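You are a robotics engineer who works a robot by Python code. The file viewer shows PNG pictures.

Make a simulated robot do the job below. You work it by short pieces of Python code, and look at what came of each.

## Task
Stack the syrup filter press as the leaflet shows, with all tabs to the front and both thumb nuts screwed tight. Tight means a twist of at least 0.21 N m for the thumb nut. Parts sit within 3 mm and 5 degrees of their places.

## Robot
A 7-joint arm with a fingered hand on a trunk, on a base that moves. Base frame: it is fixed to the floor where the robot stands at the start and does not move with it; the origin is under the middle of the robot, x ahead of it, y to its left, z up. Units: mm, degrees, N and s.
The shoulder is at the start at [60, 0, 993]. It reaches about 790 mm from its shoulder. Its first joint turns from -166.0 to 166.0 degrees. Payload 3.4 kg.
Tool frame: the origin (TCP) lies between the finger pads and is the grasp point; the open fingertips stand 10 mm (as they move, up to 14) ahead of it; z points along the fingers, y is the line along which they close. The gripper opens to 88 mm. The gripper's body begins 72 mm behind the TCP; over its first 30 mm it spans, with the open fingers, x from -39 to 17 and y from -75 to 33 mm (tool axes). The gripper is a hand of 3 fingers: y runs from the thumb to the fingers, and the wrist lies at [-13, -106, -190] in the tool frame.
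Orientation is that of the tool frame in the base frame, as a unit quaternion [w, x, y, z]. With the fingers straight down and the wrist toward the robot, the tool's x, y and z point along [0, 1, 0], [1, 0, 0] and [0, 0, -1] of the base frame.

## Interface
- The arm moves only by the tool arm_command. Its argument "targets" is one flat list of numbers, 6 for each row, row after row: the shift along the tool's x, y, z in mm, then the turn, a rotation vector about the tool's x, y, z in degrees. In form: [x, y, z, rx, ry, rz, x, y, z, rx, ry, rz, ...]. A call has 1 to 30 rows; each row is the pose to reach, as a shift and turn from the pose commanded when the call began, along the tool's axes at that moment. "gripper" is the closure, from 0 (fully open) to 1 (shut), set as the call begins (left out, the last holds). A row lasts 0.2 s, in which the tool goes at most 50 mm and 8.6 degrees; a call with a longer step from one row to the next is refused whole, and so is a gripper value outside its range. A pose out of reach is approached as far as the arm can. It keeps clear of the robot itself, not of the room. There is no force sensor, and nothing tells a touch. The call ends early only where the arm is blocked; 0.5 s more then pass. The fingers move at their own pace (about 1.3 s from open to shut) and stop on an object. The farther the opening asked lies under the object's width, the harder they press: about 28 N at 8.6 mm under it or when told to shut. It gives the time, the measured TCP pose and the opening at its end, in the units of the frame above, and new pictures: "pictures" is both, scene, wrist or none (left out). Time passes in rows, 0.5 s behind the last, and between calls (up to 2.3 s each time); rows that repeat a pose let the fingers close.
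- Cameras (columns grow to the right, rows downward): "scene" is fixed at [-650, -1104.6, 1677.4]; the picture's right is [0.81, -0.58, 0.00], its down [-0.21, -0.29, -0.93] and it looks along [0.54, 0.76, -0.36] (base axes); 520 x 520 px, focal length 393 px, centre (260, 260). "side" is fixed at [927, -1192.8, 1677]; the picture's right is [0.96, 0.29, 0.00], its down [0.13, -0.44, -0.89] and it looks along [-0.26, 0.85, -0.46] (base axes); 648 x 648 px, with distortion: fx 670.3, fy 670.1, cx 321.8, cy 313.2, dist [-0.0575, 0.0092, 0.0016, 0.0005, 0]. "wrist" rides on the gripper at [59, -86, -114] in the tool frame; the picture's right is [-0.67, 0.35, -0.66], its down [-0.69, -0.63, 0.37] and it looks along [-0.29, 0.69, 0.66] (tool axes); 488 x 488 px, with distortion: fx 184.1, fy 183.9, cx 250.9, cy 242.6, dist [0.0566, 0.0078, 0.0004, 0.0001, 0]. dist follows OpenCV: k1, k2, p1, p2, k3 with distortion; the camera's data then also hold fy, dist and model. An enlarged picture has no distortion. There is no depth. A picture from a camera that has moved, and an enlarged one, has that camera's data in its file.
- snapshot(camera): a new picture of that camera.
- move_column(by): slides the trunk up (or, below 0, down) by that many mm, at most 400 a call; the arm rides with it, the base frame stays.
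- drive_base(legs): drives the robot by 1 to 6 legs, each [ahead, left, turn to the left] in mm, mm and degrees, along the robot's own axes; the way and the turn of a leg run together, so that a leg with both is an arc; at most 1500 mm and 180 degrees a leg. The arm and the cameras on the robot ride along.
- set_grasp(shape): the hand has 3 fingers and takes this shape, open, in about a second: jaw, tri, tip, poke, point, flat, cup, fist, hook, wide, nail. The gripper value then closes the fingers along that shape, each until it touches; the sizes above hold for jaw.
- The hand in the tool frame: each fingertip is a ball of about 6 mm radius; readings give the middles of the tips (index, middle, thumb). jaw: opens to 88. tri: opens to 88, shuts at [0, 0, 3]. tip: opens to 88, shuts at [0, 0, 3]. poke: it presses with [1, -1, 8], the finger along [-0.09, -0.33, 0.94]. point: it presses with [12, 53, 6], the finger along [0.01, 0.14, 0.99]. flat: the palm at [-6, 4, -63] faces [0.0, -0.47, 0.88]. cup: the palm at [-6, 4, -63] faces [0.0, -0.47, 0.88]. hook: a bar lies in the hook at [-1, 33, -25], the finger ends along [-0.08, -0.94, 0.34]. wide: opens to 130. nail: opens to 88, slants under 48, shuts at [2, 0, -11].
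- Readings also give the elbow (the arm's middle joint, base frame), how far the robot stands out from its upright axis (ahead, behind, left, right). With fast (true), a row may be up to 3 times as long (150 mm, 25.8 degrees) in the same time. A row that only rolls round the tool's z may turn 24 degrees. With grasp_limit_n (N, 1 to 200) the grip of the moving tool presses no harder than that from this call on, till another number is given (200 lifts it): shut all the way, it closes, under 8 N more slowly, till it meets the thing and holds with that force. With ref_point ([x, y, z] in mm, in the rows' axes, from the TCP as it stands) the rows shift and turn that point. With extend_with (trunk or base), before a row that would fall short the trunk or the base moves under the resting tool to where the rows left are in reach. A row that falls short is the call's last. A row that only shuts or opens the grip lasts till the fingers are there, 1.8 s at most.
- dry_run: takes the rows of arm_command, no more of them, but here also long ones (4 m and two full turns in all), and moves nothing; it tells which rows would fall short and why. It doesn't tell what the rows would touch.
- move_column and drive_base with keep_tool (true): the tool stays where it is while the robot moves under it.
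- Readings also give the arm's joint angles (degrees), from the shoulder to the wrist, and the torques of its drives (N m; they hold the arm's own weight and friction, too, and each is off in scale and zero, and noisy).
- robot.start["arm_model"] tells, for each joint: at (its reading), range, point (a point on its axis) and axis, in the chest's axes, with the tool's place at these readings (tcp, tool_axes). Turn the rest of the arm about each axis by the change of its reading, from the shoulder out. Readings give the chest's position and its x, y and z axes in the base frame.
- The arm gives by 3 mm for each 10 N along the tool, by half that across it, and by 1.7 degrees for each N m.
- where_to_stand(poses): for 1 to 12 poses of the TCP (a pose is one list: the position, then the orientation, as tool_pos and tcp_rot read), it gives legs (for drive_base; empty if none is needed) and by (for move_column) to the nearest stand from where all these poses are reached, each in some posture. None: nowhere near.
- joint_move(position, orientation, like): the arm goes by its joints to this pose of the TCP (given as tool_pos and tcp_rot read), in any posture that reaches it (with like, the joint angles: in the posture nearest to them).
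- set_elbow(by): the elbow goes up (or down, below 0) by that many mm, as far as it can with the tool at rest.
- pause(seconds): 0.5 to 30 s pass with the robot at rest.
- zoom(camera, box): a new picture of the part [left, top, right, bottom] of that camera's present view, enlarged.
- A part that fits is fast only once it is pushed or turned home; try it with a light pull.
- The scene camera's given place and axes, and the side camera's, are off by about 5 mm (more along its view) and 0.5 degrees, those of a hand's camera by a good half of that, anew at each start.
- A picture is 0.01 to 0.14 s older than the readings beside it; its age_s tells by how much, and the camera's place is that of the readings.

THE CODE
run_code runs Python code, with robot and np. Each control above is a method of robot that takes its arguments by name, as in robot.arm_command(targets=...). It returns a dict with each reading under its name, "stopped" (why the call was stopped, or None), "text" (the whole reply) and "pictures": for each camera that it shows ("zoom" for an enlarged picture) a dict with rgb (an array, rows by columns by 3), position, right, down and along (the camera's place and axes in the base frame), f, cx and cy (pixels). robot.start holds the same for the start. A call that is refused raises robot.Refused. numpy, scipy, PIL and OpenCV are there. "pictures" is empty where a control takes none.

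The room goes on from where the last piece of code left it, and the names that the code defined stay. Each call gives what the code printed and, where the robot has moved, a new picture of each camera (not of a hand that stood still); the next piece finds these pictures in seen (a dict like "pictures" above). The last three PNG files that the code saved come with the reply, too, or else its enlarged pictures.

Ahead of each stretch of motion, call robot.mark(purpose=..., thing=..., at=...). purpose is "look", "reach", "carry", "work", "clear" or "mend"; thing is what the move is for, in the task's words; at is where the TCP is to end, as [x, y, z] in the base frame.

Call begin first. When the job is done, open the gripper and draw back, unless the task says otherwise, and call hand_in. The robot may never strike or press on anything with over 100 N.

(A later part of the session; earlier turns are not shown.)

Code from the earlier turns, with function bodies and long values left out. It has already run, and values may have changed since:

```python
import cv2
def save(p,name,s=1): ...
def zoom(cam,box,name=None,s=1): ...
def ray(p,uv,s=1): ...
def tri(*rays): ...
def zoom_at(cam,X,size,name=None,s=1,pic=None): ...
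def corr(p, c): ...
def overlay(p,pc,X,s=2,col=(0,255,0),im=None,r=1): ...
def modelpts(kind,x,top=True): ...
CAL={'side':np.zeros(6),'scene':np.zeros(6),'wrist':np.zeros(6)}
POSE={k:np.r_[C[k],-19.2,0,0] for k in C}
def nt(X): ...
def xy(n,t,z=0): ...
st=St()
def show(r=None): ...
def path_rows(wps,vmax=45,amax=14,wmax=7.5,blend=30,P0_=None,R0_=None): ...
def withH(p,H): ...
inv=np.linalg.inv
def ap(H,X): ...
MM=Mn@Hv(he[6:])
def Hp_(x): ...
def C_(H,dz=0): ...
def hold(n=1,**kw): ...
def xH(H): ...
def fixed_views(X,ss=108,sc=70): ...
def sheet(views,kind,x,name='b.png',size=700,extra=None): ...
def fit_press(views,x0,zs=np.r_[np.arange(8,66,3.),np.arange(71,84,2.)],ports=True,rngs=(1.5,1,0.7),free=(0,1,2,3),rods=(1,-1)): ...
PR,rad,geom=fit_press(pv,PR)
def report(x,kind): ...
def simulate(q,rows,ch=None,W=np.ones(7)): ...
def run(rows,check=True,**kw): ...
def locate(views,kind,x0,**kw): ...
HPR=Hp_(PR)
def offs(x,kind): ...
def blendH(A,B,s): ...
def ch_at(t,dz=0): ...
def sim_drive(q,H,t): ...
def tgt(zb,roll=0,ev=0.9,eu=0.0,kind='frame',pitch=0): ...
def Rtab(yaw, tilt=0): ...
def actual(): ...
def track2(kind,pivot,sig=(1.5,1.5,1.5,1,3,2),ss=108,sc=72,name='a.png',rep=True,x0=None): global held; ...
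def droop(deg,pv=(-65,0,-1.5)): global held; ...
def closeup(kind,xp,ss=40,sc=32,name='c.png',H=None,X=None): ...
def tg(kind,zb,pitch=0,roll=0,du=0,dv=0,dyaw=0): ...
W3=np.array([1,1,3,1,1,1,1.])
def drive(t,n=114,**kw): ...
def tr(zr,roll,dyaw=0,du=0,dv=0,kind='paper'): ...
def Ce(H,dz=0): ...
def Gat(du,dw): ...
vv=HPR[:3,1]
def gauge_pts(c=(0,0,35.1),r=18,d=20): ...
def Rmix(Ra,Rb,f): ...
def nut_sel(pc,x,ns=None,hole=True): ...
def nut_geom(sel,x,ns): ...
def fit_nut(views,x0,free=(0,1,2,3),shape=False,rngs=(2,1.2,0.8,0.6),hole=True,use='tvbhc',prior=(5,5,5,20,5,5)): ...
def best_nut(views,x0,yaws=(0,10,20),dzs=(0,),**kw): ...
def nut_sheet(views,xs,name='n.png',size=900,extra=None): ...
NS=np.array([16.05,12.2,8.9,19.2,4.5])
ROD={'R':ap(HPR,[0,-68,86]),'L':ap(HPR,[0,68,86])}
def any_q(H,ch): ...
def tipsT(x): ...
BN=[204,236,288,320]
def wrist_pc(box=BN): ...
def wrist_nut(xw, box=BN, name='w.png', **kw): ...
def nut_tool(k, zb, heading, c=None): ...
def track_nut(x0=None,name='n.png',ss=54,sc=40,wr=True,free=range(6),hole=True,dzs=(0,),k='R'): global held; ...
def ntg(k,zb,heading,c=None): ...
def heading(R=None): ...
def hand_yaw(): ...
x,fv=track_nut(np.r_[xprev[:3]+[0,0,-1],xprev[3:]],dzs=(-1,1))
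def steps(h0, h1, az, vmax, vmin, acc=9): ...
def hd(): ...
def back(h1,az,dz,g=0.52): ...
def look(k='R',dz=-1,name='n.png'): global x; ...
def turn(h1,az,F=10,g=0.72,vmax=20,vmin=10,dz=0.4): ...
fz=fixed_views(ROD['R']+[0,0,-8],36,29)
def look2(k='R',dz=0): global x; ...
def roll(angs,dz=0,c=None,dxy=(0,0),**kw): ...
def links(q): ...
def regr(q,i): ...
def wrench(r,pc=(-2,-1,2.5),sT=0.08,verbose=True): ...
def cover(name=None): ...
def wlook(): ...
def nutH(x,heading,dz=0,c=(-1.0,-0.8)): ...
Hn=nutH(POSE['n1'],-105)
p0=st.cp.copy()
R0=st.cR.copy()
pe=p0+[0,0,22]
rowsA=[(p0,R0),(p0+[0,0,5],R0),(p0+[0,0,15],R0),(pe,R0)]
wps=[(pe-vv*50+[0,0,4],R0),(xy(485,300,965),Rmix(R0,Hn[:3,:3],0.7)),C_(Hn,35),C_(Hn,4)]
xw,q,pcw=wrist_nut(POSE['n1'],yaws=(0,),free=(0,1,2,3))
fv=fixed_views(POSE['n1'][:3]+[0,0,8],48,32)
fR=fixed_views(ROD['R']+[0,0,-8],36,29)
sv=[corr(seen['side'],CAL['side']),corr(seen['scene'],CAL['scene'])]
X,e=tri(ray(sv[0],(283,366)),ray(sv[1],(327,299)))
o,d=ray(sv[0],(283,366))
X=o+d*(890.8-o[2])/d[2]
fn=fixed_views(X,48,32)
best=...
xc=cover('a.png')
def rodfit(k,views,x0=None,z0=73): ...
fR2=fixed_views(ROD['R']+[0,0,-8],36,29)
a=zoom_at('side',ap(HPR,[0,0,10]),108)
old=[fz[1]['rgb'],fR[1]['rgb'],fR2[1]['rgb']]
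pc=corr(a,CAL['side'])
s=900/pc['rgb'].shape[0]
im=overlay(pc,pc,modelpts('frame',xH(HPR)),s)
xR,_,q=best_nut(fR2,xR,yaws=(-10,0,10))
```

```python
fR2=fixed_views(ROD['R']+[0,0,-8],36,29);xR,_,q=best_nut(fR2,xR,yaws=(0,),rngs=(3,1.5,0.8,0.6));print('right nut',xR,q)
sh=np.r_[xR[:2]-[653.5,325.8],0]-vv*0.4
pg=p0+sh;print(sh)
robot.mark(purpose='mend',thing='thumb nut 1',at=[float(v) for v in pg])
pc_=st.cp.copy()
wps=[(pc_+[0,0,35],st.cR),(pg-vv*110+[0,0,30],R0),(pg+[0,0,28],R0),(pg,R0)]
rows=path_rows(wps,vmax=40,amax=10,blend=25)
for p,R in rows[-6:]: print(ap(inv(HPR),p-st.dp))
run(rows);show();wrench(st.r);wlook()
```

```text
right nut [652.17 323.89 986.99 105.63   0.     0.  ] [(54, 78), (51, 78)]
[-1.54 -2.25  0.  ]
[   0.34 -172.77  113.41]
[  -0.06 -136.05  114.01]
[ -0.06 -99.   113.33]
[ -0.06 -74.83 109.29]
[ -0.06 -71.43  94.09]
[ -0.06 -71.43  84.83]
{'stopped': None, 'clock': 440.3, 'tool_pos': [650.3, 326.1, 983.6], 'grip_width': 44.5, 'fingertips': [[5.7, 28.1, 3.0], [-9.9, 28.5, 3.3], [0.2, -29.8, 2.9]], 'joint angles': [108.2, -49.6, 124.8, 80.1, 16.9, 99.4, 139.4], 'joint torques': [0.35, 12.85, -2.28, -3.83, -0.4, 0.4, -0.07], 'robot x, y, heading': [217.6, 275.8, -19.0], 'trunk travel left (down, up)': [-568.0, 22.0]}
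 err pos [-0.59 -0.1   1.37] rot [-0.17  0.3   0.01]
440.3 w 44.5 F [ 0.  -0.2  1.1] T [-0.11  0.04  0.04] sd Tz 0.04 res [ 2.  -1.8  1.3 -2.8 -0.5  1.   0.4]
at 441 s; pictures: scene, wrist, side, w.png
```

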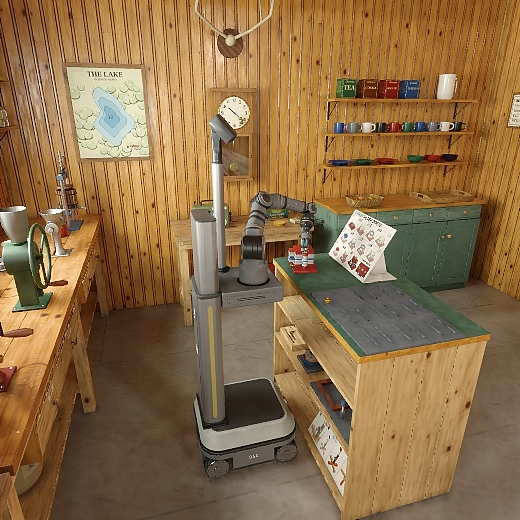

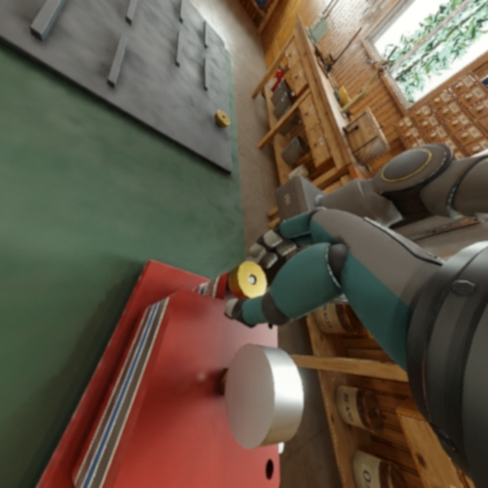

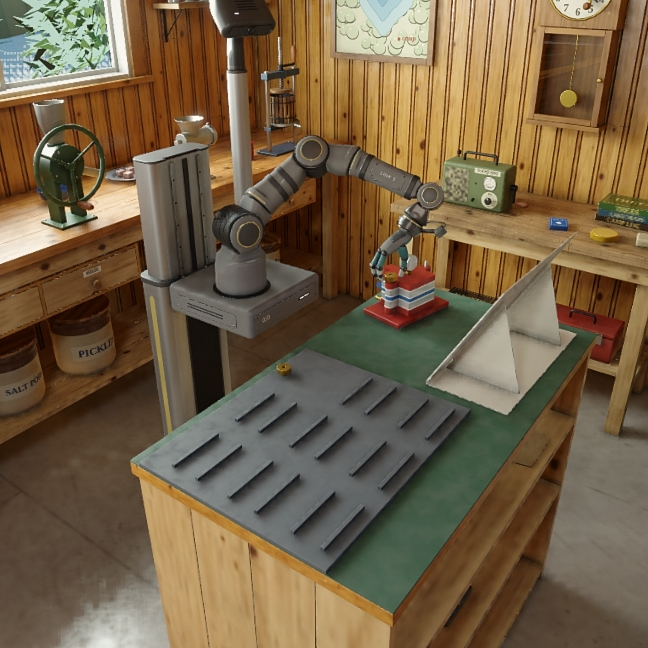

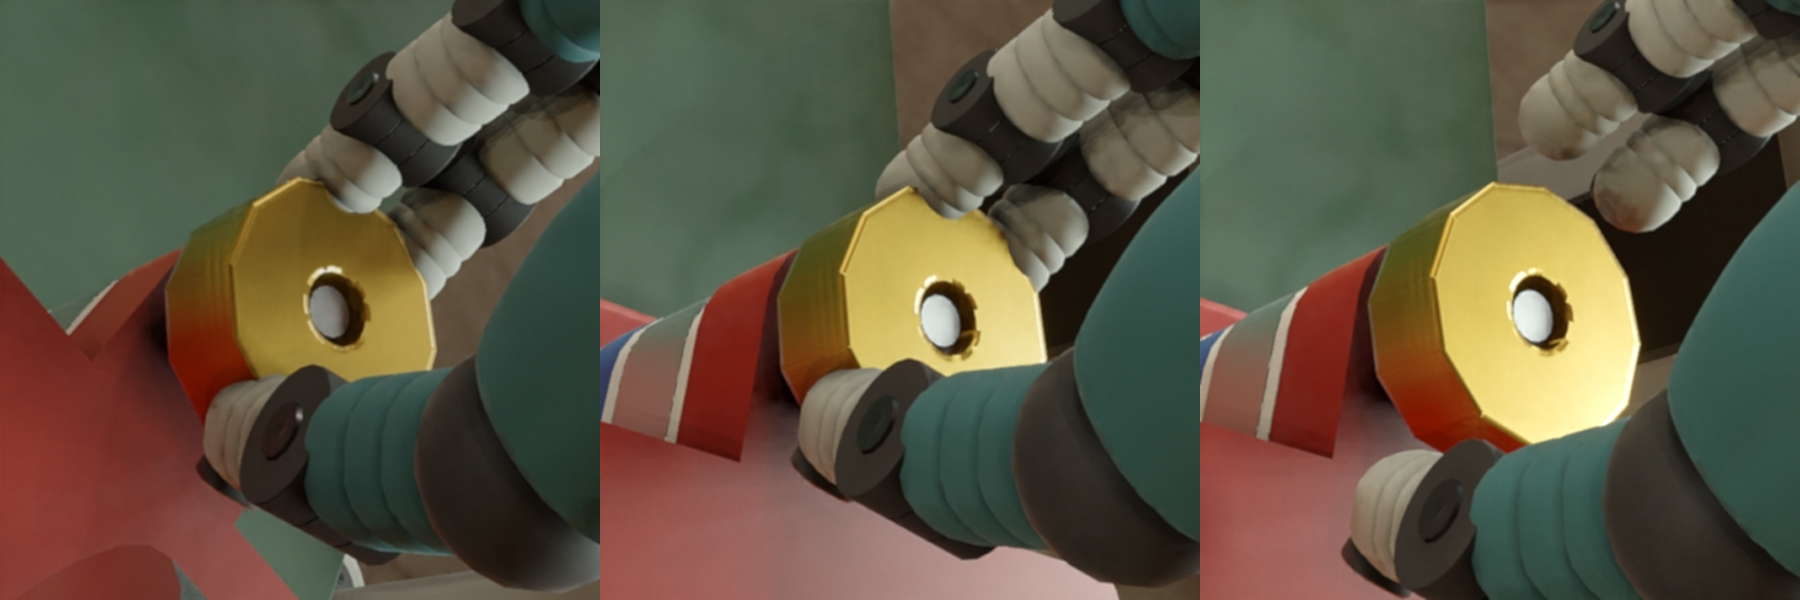

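```python
roll([0,-4,-9],gripper=1.0,grasp_limit_n=200);r1_=st.r;wlook()
roll([-7,-19,-31,-36]);r2_=st.r;wlook()
roll([-9,-25,-43,-59,-69]);r3_=st.r;wlook()
show()
for r in(r1_,r2_,r3_): wrench(r)
fv=fixed_views(POSE['red_final'][:3],108,72);xc,q=locate(fv,'red',xc,sig=(1,1,1,1,1,1));print('cover',xc,q);report(xc,'red');sheet(fv,'red',xc,'a.png',900)
```

```text
{'stopped': None, 'clock': 453.6, 'tool_pos': [658.6, 324.7, 986.0], 'grip_width': 0.1, 'fingertips': [[3.8, -7.4, -2.9], [-8.2, 3.1, 1.6], [11.2, 18.0, -9.4]], 'joint angles': [74.0, -6.5, 112.4, 128.0, -43.9, 32.0, 85.1], 'joint torques': [-2.79, 4.0, 2.77, 0.19, 1.66, 0.05, -0.39], 'robot x, y, heading': [217.7, 275.8, -19.0], 'trunk travel left (down, up)': [-568.0, 22.0]}
 err pos [ 6.14 -3.28  3.75] rot [ 0.15  0.48 -0.66]
446.9 w 12.5 F [18.2 -4.   6.4] T [-0.23  0.32 -0.2 ] sd Tz 0.06 res [-0.9  1.3  4.7 -1.4 -6.9 -0.3  2.4]
450.1 w 0.4 F [ 1.7  9.  -6.6] T [-0.3   0.06  0.18] sd Tz 0.06 res [ 2.5 -2.5  5.8 -2.4 -7.   1.8  1.6]
453.6 w 0.1 F [ 1.3 11.7 -7.4] T [-0.2  -0.16  0.27] sd Tz 0.06 res [ 3.1 -3.5  4.8  0.9 -5.6  2.   2.3]
cover [685.04 383.83 968.49 -33.93  -0.07   0.54] [(137, 160), (141, 178)]
underside holes off the rods: L [-2.16 -2.01 54.8 ] R [-6.19 -1.95 53.52] ypr [-1.7  -0.07  0.54]
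at 456 s; pictures: scene, wrist, side, w.png, a.png
```

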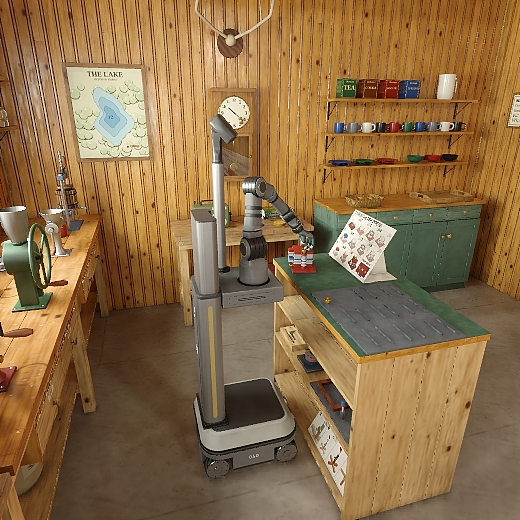

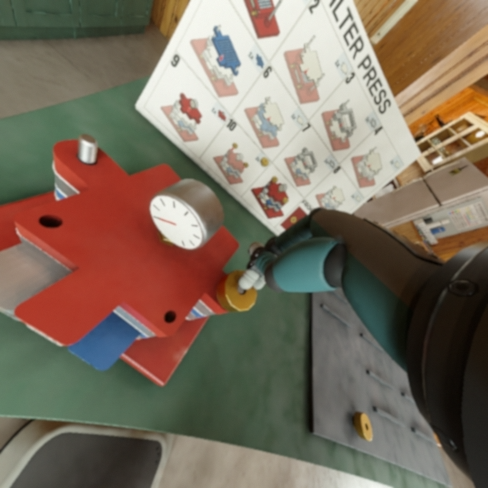

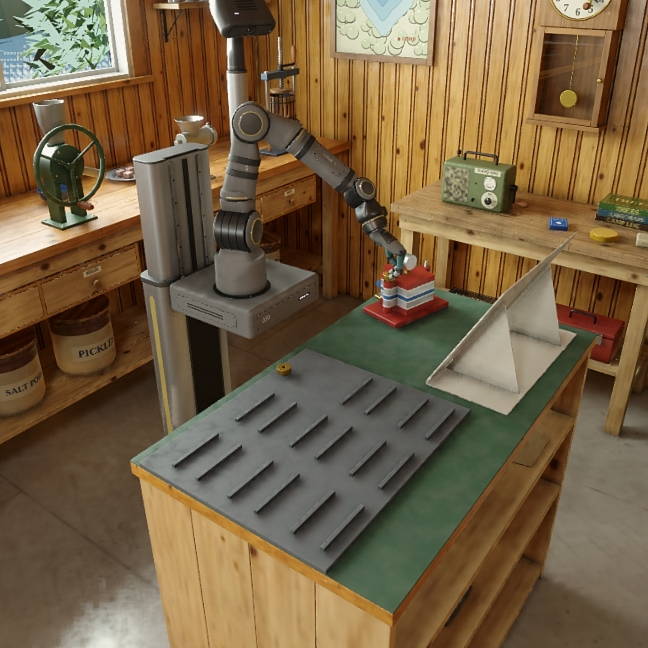

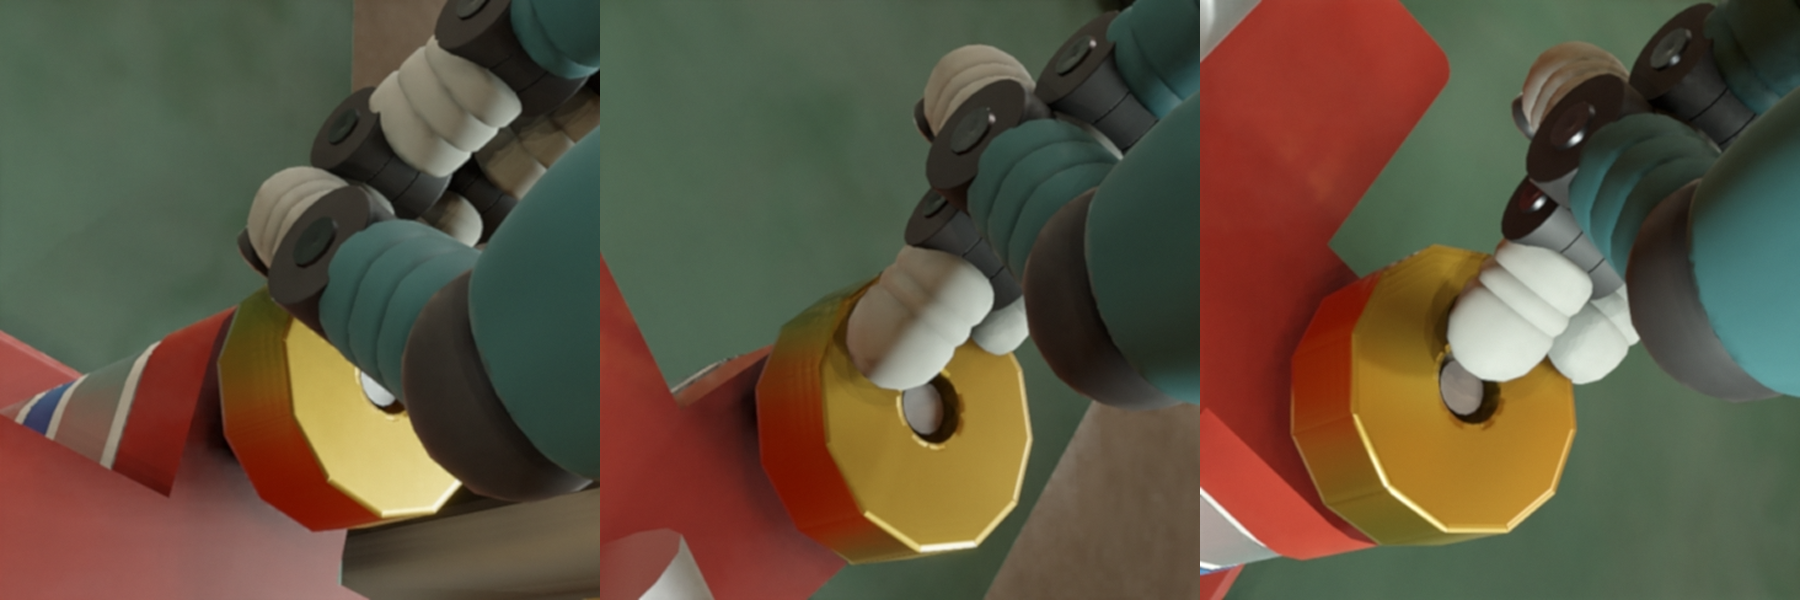

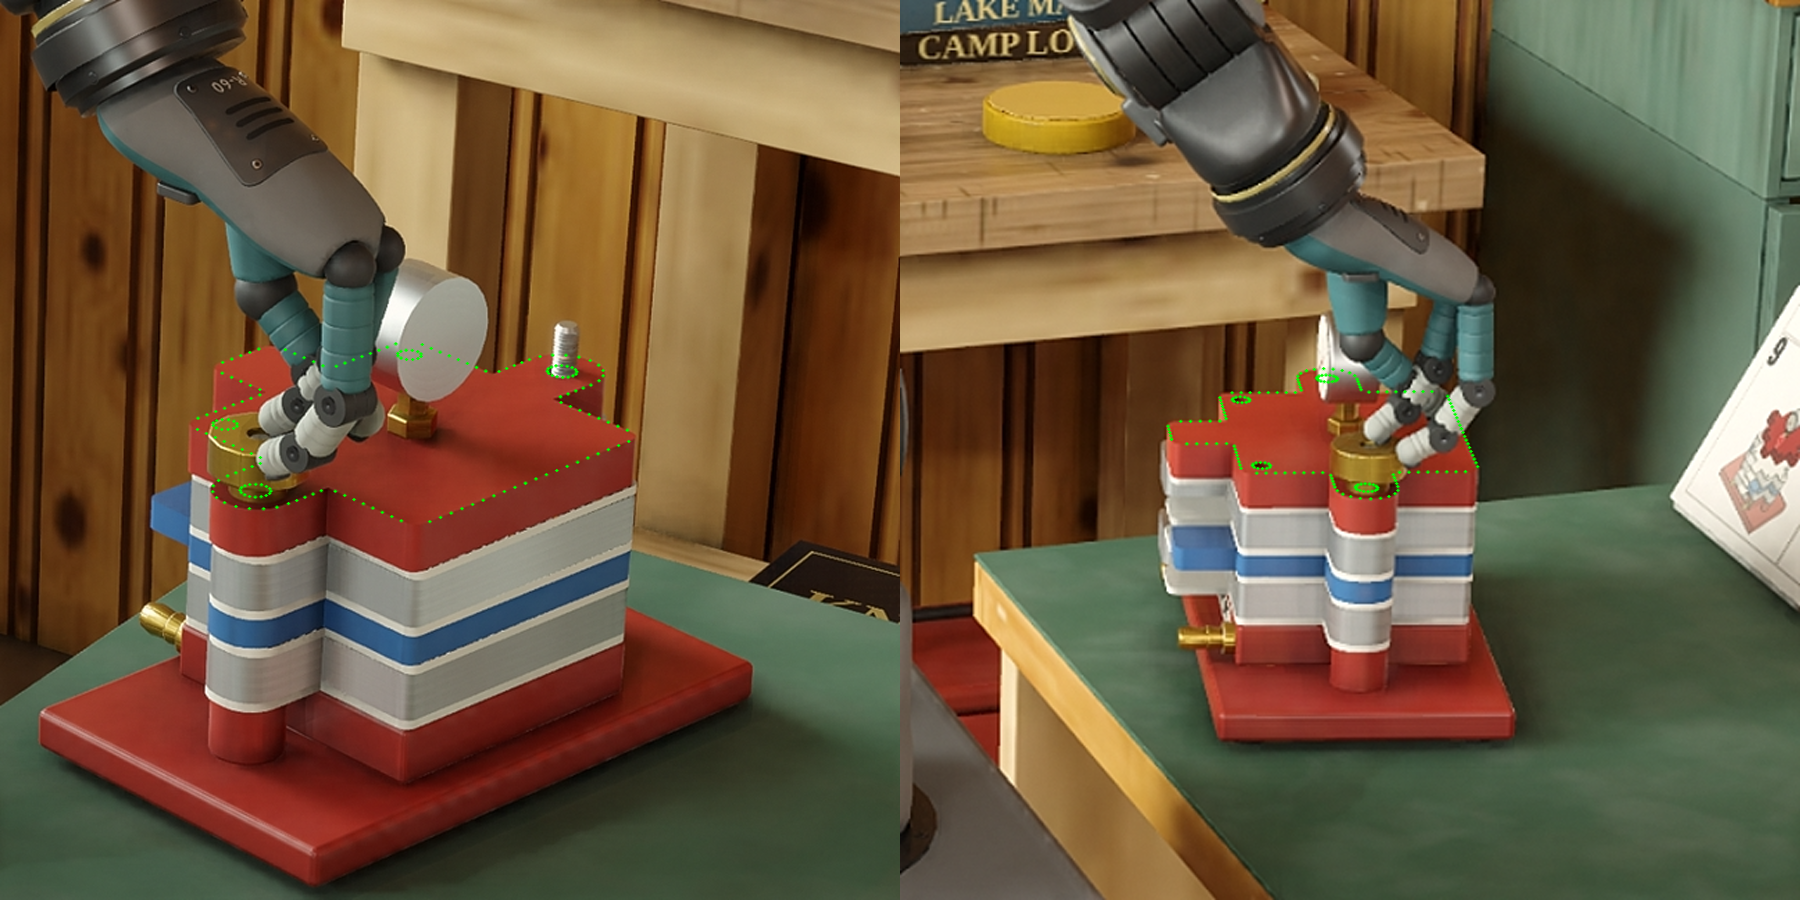

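```python
p1=st.cp.copy();R1=st.cR.copy()
robot.mark(purpose='mend',thing='thumb nut 1',at=[float(v) for v in p1+[0,0,20]])
run([(p1+R1[:,1]*4+[0,0,5],R1),(p1+R1[:,1]*4+[0,0,14],R1),(p1+R1[:,1]*2+[0,0,20],R1)])
hold(1,gripper=0.5,grasp_limit_n=20);show()
fv=fixed_views(POSE['red_final'][:3],108,72);fR3=fixed_views(ROD['R']+[0,0,-8],36,29)
xc,q=locate(fv,'red',xc,sig=(1,1,1,1,1,1));print('cover',xc,q);report(xc,'red');sheet(fv,'red',xc,'a.png',900)
x0=ap(Hp_(xc),[0,-68,19.2]);xR,_,q=best_nut(fR3,np.r_[x0,0,0,0],yaws=(0,10,20));print('right nut',xR,q,xR[2]-NS[3]-HPR[2,3],xR[3]%30);nut_sheet(fR3,[xR],'z.png')
```

```text
{'stopped': None, 'clock': 460.1, 'tool_pos': [654.5, 326.0, 1002.9], 'grip_width': 42.4, 'fingertips': [[5.1, 27.4, 4.2], [-9.2, 28.3, 2.9], [0.9, -28.9, 1.7]], 'joint angles': [71.3, -0.9, 111.3, 127.0, -47.7, 37.4, 85.7], 'joint torques': [0.79, 2.83, 0.44, -5.08, -0.28, -0.04, -0.01], 'robot x, y, heading': [217.6, 275.8, -19.0], 'trunk travel left (down, up)': [-568.0, 22.0]}
 err pos [ 0.3  -1.    0.64] rot [ 0.05  0.42 -0.4 ]
cover [685.31 383.4  968.82 -34.24  -0.07   0.72] [(136, 159), (147, 186)]
underside holes off the rods: L [-1.33 -2.21 55.35] R [-6.11 -2.11 53.63] ypr [-2.02 -0.07  0.72]
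right nut [647.76 327.75 987.14  28.47   0.     0.  ] [(64, 82), (53, 82)] 69.54631484765639 28.474202006122482
at 462 s; pictures: scene, wrist, side, a.png, z.png
```

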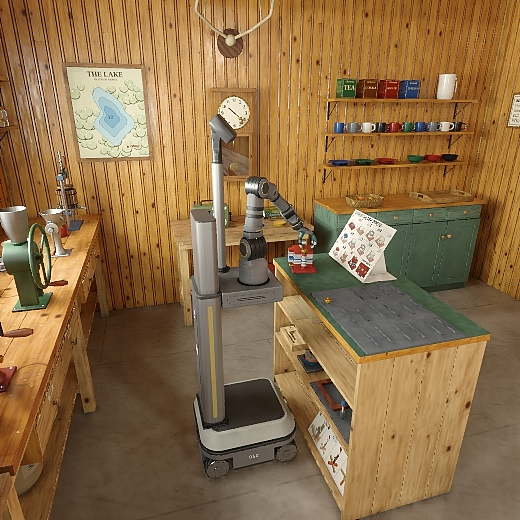

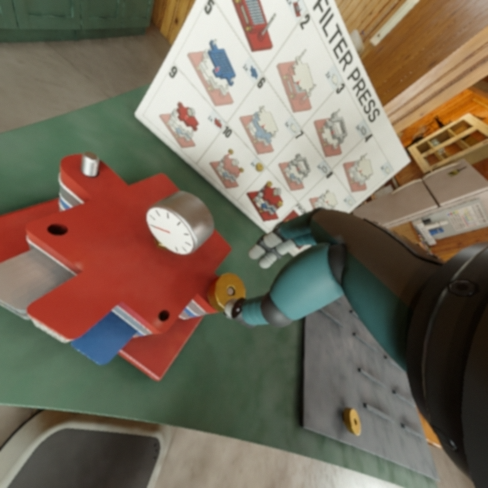

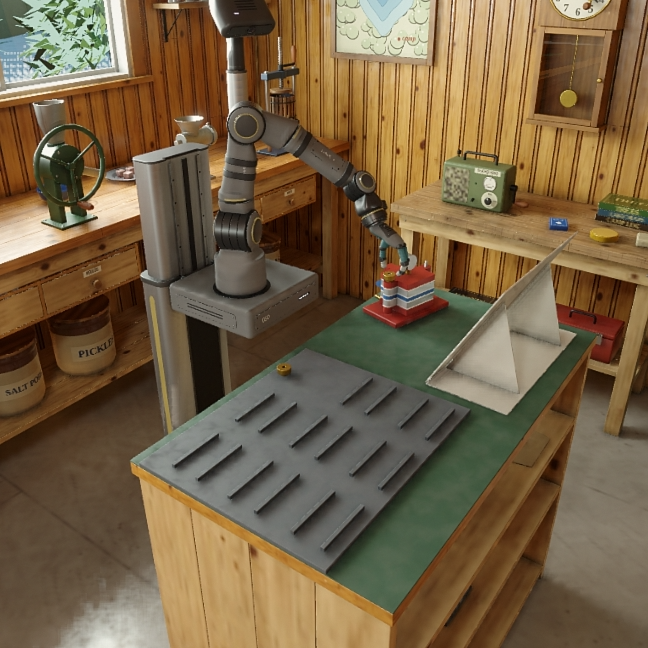

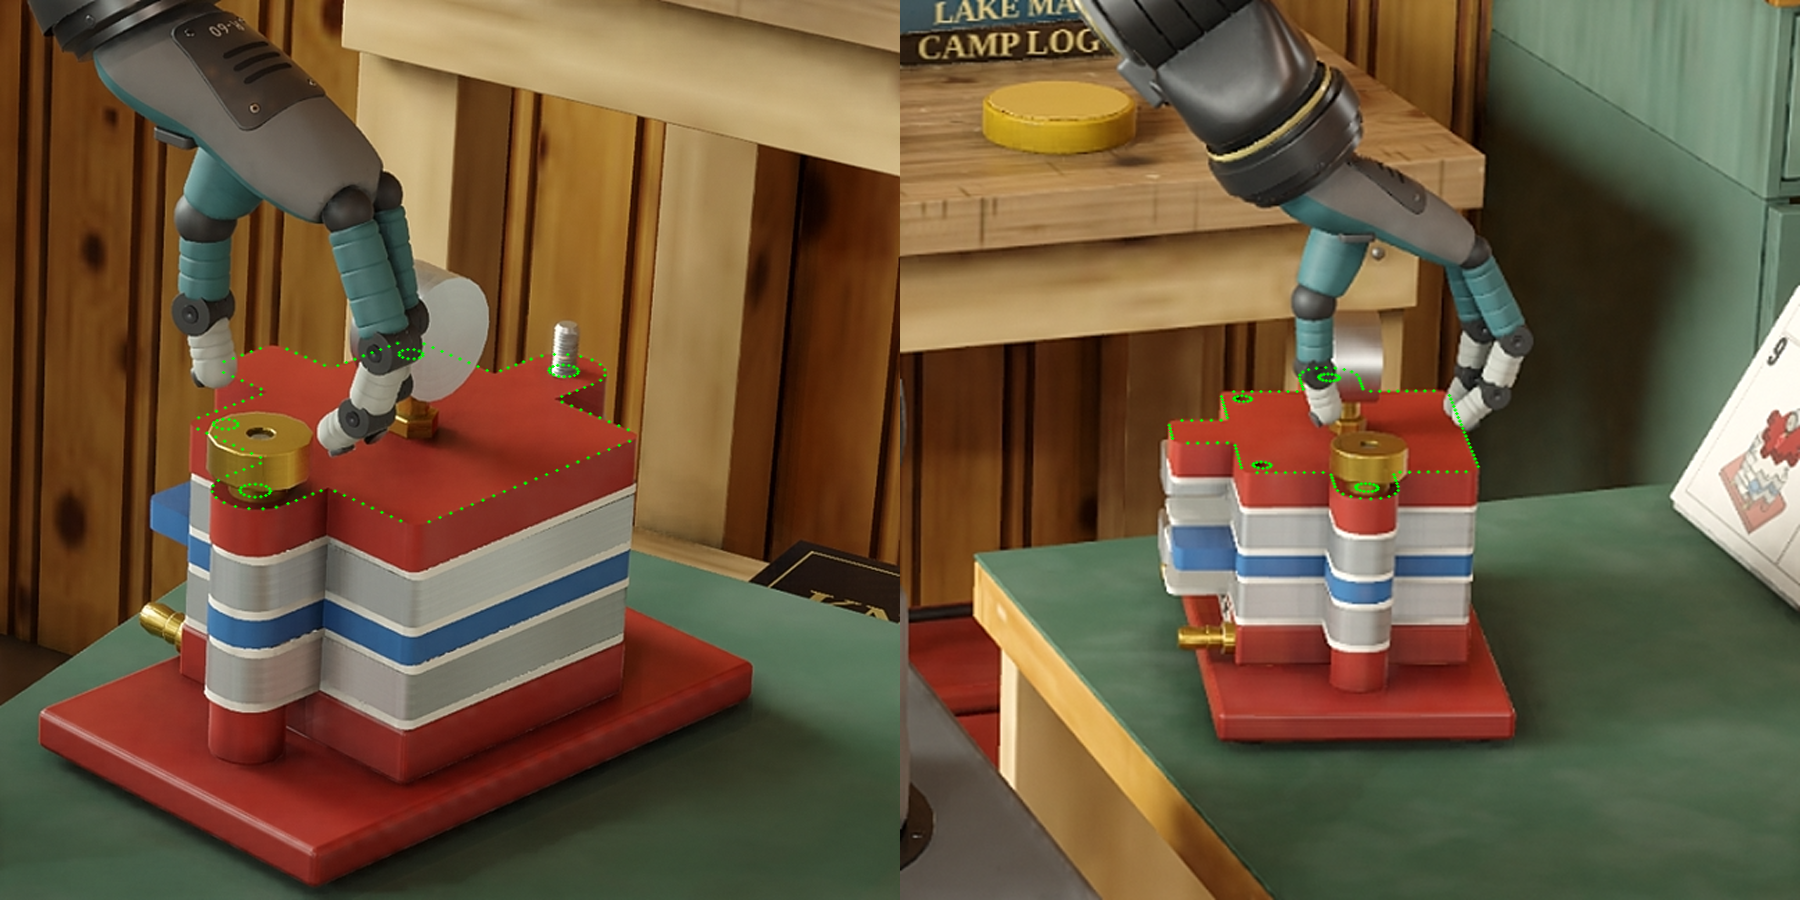

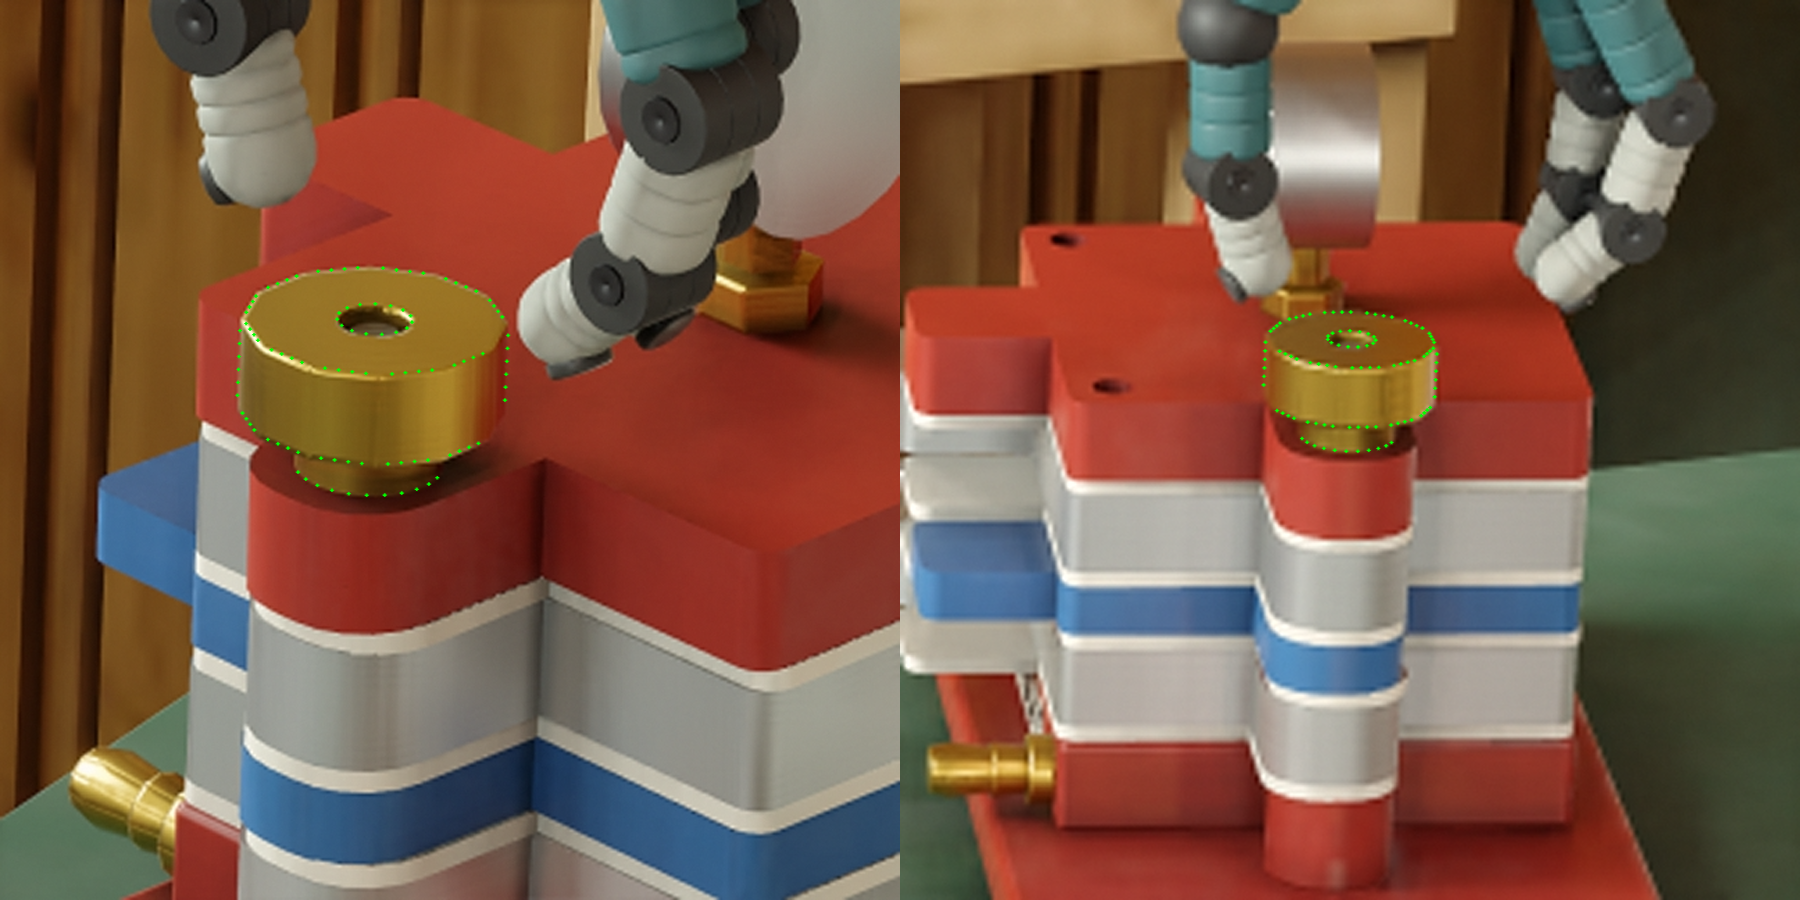

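```python
print('check',C_(nutH([653.45,325.8,987.0],-124,c=(-1,-1)))[0]-p0)
Hg=nutH(xR,hd(),c=(0,-1));pg,Rg_=C_(Hg)
p1=st.cp.copy()
run([(np.r_[pg[:2],p1[2]-3],Rg_),(pg+[0,0,7],Rg_),(pg,Rg_)]);show()
xw,q,pcw=wrist_nut(xR,yaws=(-5,5),free=(0,1,2,3));print('wrist',q,tipsT(xw),xw-xR)
```

```text
check [ 0.11 -0.84  0.27]
{'stopped': None, 'clock': 466.7, 'tool_pos': [649.6, 331.2, 983.1], 'grip_width': 42.8, 'fingertips': [[5.1, 27.4, 4.2], [-9.2, 28.3, 2.9], [0.9, -28.9, 1.7]], 'joint angles': [71.5, -6.1, 111.5, 128.9, -45.0, 33.1, 86.7], 'joint torques': [1.19, 3.22, 0.2, -4.81, -0.17, -0.08, -0.05], 'robot x, y, heading': [217.6, 275.8, -19.0], 'trunk travel left (down, up)': [-568.0, 22.0]}
 err pos [1.67 0.74 0.46] rot [-0.33  0.34 -0.24]
wrist [(51, 67)] [ 0.93 -3.71 -2.48] [-0.21  2.91 -0.56 -2.71  0.    0.  ]
at 467 s; pictures: scene, wrist, side, w.png
```

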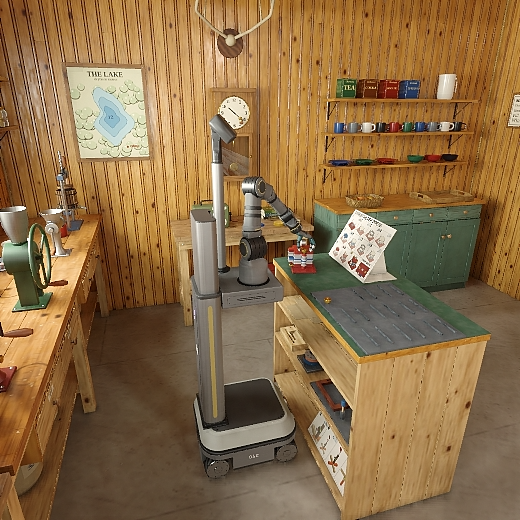

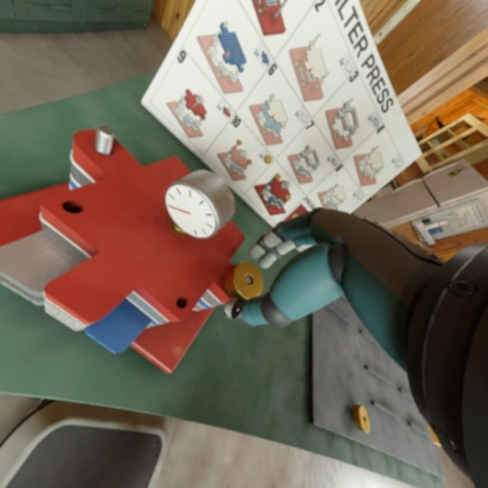

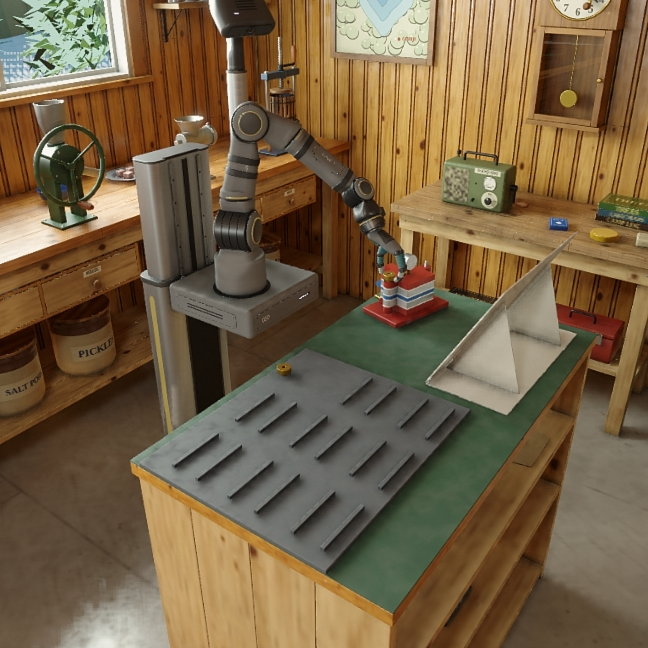

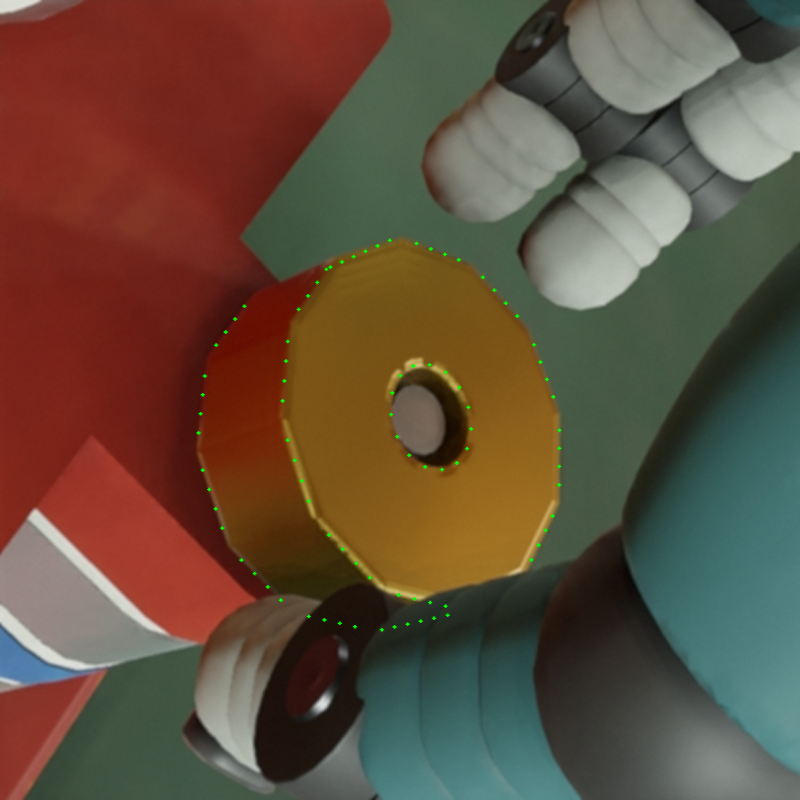

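```python
CN=np.array([0.,-1.5,-3.5])
roll([0,0,-6,-15],dxy=(0.7,-1.8),dz=1.0,gripper=0.77,grasp_limit_n=18);show();wrench(st.r);wlook()
ft=np.array(st.r['fingertips'])
if abs(ft[2,0])<4 and ft[2,1]<-13:
    roll(steps(hd(),hd()+80,30,14,10));show();wrench(st.r);wlook()
```

```text
{'stopped': None, 'clock': 472.2, 'tool_pos': [647.4, 334.0, 982.3], 'grip_width': 23.5, 'fingertips': [[5.2, 16.3, 3.3], [-9.6, 16.3, 2.3], [1.2, -15.9, 1.8]], 'joint angles': [70.2, 2.9, 108.7, 132.8, -55.6, 27.0, 79.0], 'joint torques': [2.05, 2.0, -0.34, -4.53, -0.62, 0.88, -0.24], 'robot x, y, heading': [217.6, 275.8, -19.0], 'trunk travel left (down, up)': [-568.0, 22.0]}
 err pos [0.55 1.69 0.66] rot [-0.35  0.45 -0.2 ]
472.2 w 23.5 F [5.  2.2 4.5] T [0.05 0.01 0.13] sd Tz 0.06 res [-0.4 -2.7 -0.6 -1.1  1.3 -0.3 -1. ]
{'stopped': None, 'clock': 476.1, 'tool_pos': [646.1, 332.9, 982.1], 'grip_width': 20.0, 'fingertips': [[6.3, 15.5, 3.4], [-9.5, 17.1, 4.1], [2.6, -17.7, 3.6]], 'joint angles': [54.7, 67.2, 94.7, 118.9, -50.9, 49.6, -28.1], 'joint torques': [1.17, -6.89, 4.36, -3.96, -0.32, -0.73, -0.24], 'robot x, y, heading': [217.5, 275.8, -19.0], 'trunk travel left (down, up)': [-568.0, 22.0]}
 err pos [ 0.08 -1.15  0.46] rot [-0.13  0.5  -0.03]
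476.1 w 20.0 F [ 3.5 -0.6 -0.6] T [ 0.   -0.02  0.16] sd Tz 0.06 res [ 0.2  0.9  0.2  0.5 -0.3 -0.   0.1]
at 477 s; pictures: scene, wrist, side, w.png
```

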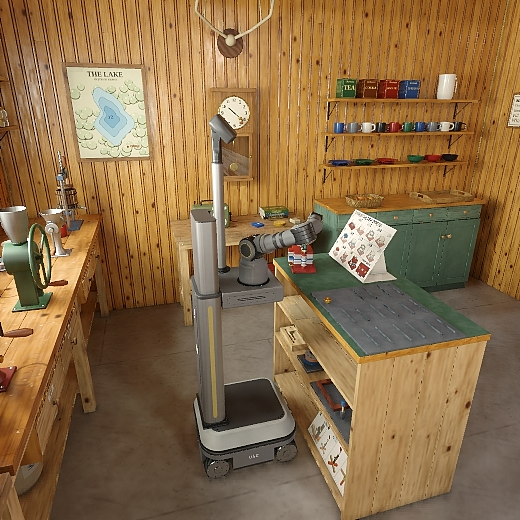

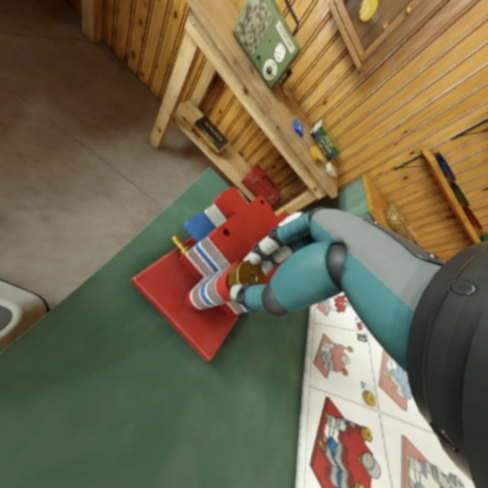

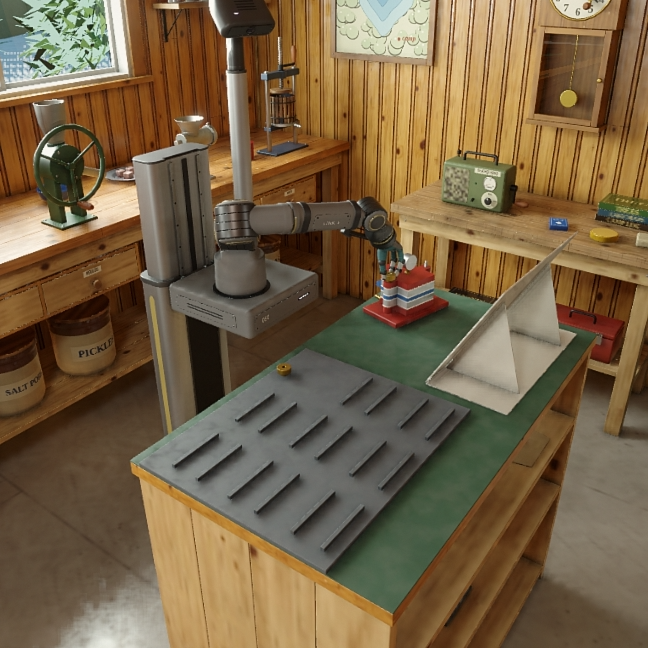

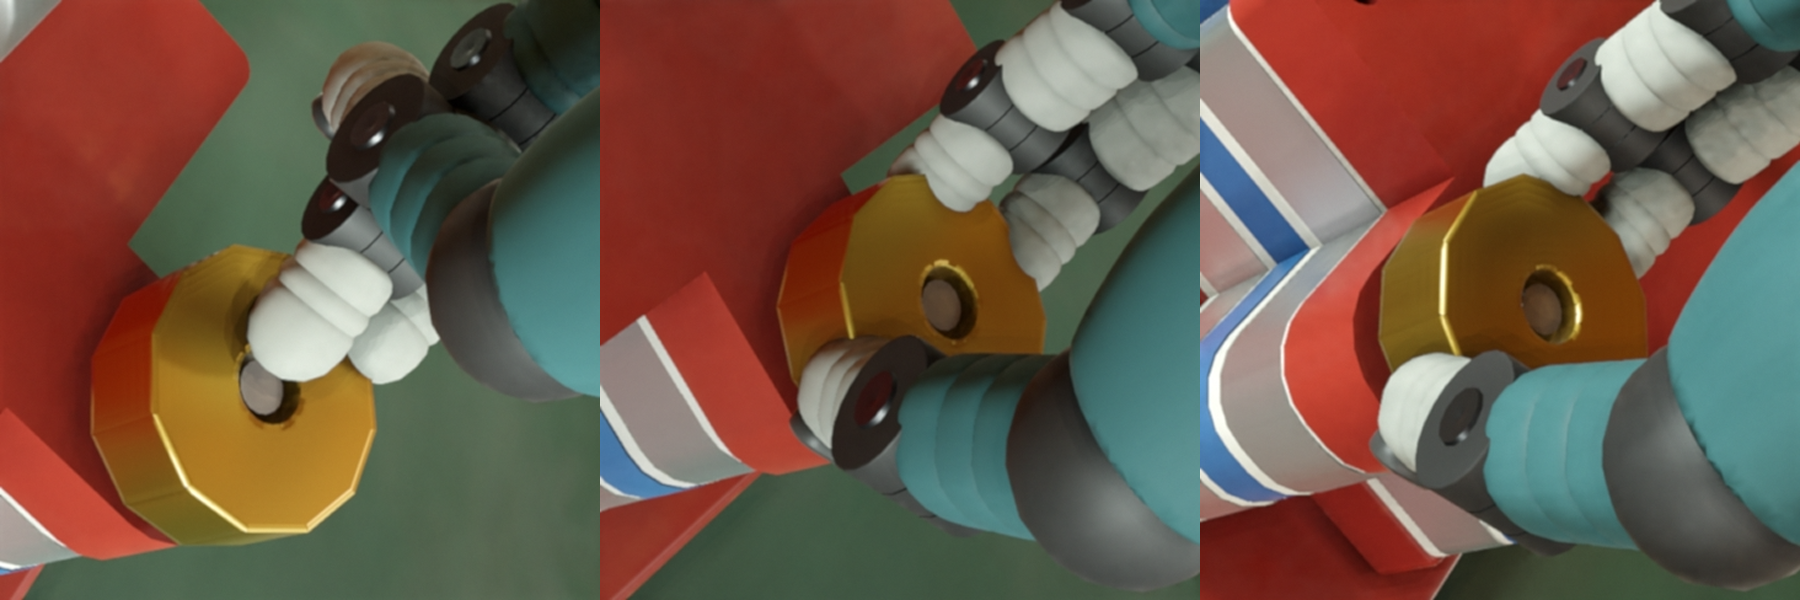

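```python
fv=fixed_views(POSE['red_final'][:3],108,72);fR3=fixed_views(ROD['R']+[0,0,-8],36,29)
xc,q=locate(fv,'red',xc,sig=(1,1,1,1,1,1));print('cover',xc,q);report(xc,'red')
xR,_,q=best_nut(fR3,xR,yaws=(0,10,20),dzs=(0.3,));print('right nut',xR,q,xR[2]-NS[3]-HPR[2,3],xR[3]%30);nut_sheet(fR3,[xR],'z.png')
```

```text
cover [685.16 383.77 968.32 -33.96  -0.04   0.28] [(130, 158), (152, 187)]
underside holes off the rods: L [-2.   -2.08 54.32] R [-6.11 -2.02 53.66] ypr [-1.73 -0.04  0.28]
right nut [647.99 328.   986.9   38.26   0.     0.  ] [(54, 78), (42, 82)] 69.30782457994735 8.256644253251991
at 482 s; pictures: z.png
```

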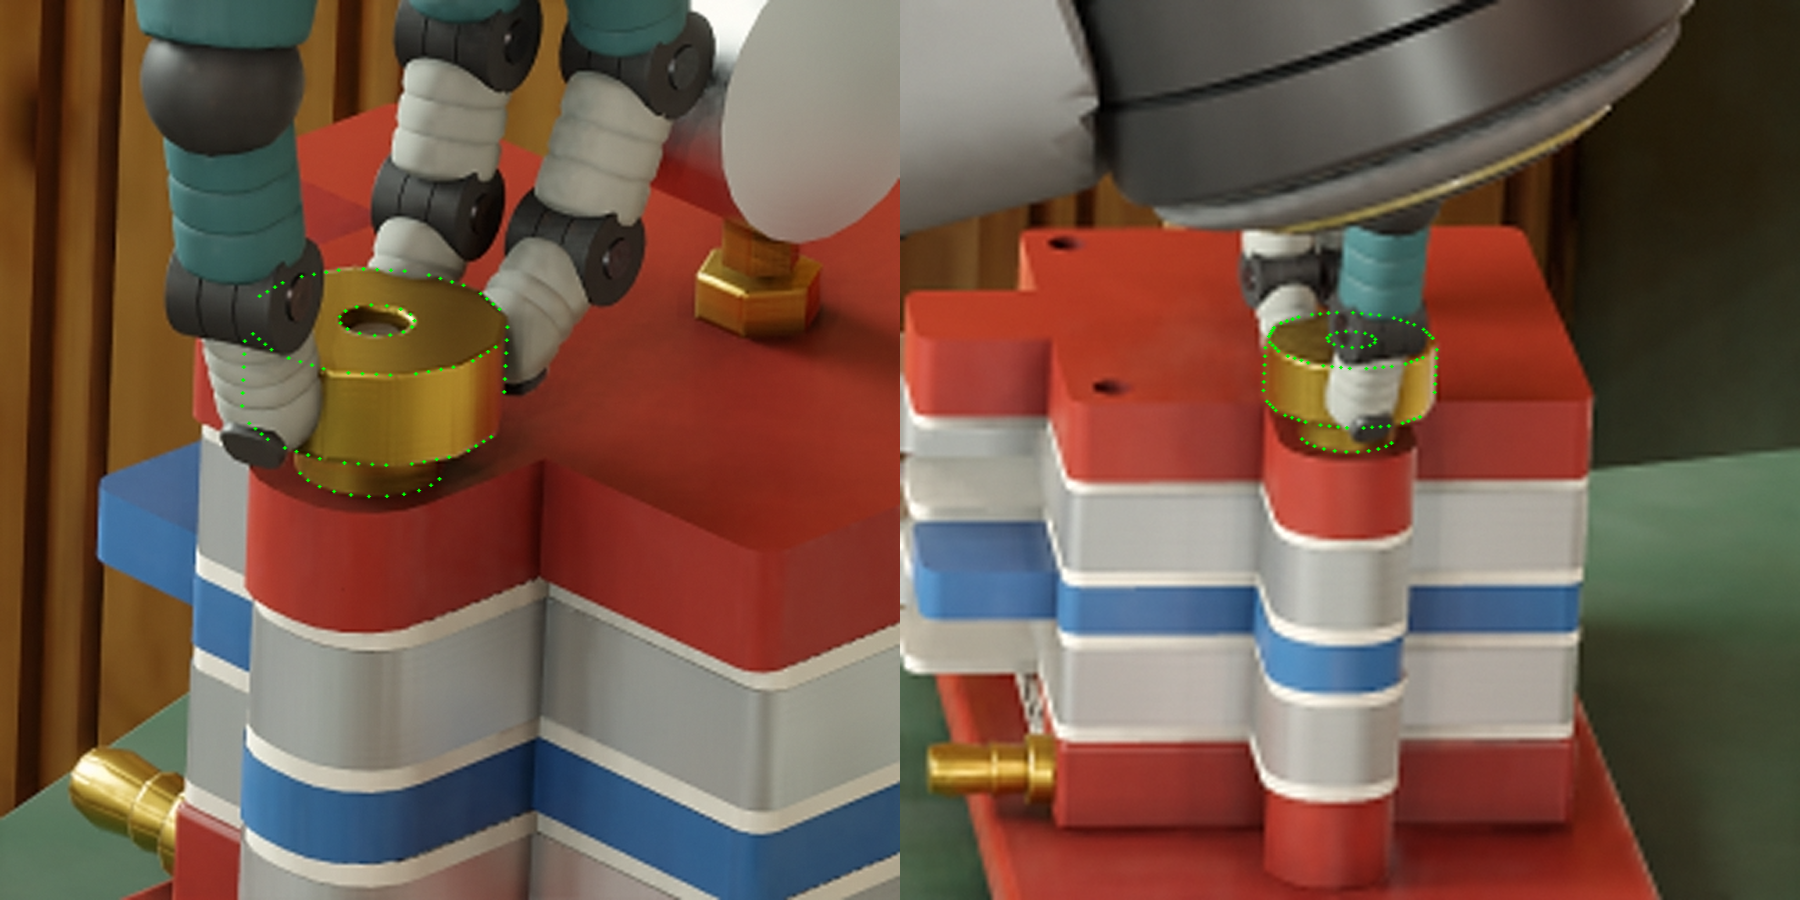

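```python
p1=st.cp.copy();R1=st.cR.copy();pe=p1+[0,0,22]
robot.mark(purpose='clear',thing='thumb nut 1',at=[float(v) for v in pe])
Hn=nutH(POSE['n1'],75)
wps=[(pe-vv*55+[0,0,4],R1),(xy(475,220,965),Rmix(R1,Hn[:3,:3],0.7)),C_(Hn,38),C_(Hn,3)]
rowsB=path_rows(wps,vmax=42,amax=11,blend=30,P0_=pe)
print(simulate(st.r['joint angles'],rowsB,W=W3)[::3].round(0))
run([(p1,R1),(p1+[0,0,5],R1),(p1+[0,0,15],R1),(pe,R1)],gripper=0.5,check=False)
robot.mark(purpose='reach',thing='thumb nut 2',at=[float(v) for v in C_(Hn)[0]])
run(rowsB);show()
pw=zoom('wrist',BN);fv=fixed_views(POSE['n1'][:3]+[0,0,8],48,32)
pc=withH(pw,actual()@MM);xw,_,q=best_nut([pc],POSE['n1'],yaws=(0,));print('wrist',xw-POSE['n1'],q,tipsT(xw),'by fixed',tipsT(POSE['n1']));nut_sheet([pc],[xw],'w.png',700)
nut_sheet(fv,[POSE['n1']],extra=ap(actual(),st.r['fingertips']))
```

```text
[[ 58.  66.  99. 119. -48.  52. -29.   0.]
 [ 76.  71. 102. 125. -45.  59. -39.   0.]
 [ 93.  79. 101. 123. -46.  69. -54.   0.]
 [102.  85.  97. 113. -49.  80. -68.   0.]
 [106.  93.  91. 107. -56.  82. -76.   0.]]
{'stopped': None, 'clock': 488.4, 'tool_pos': [483.5, -13.0, 892.2], 'grip_width': 43.6, 'fingertips': [[4.9, 27.9, 4.5], [-9.4, 28.4, 3.2], [-0.3, -29.5, 2.4]], 'joint angles': [105.6, 90.5, 88.0, 106.4, -55.3, 79.4, -77.7], 'joint torques': [0.72, -9.69, 4.72, -0.53, 0.51, -0.07, 0.03], 'robot x, y, heading': [217.6, 275.8, -19.0], 'trunk travel left (down, up)': [-568.0, 22.0]}
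 err pos [-1.32 -1.47  2.96] rot [-0.13  0.76 -0.21]
wrist [-1.97  0.12 -0.57  0.36  0.    0.  ] [(65, 71)] [0.41 0.17 3.03] by fixed [-1.28  1.18  2.44]
at 490 s; pictures: scene, wrist, side, w.png, n.png
```

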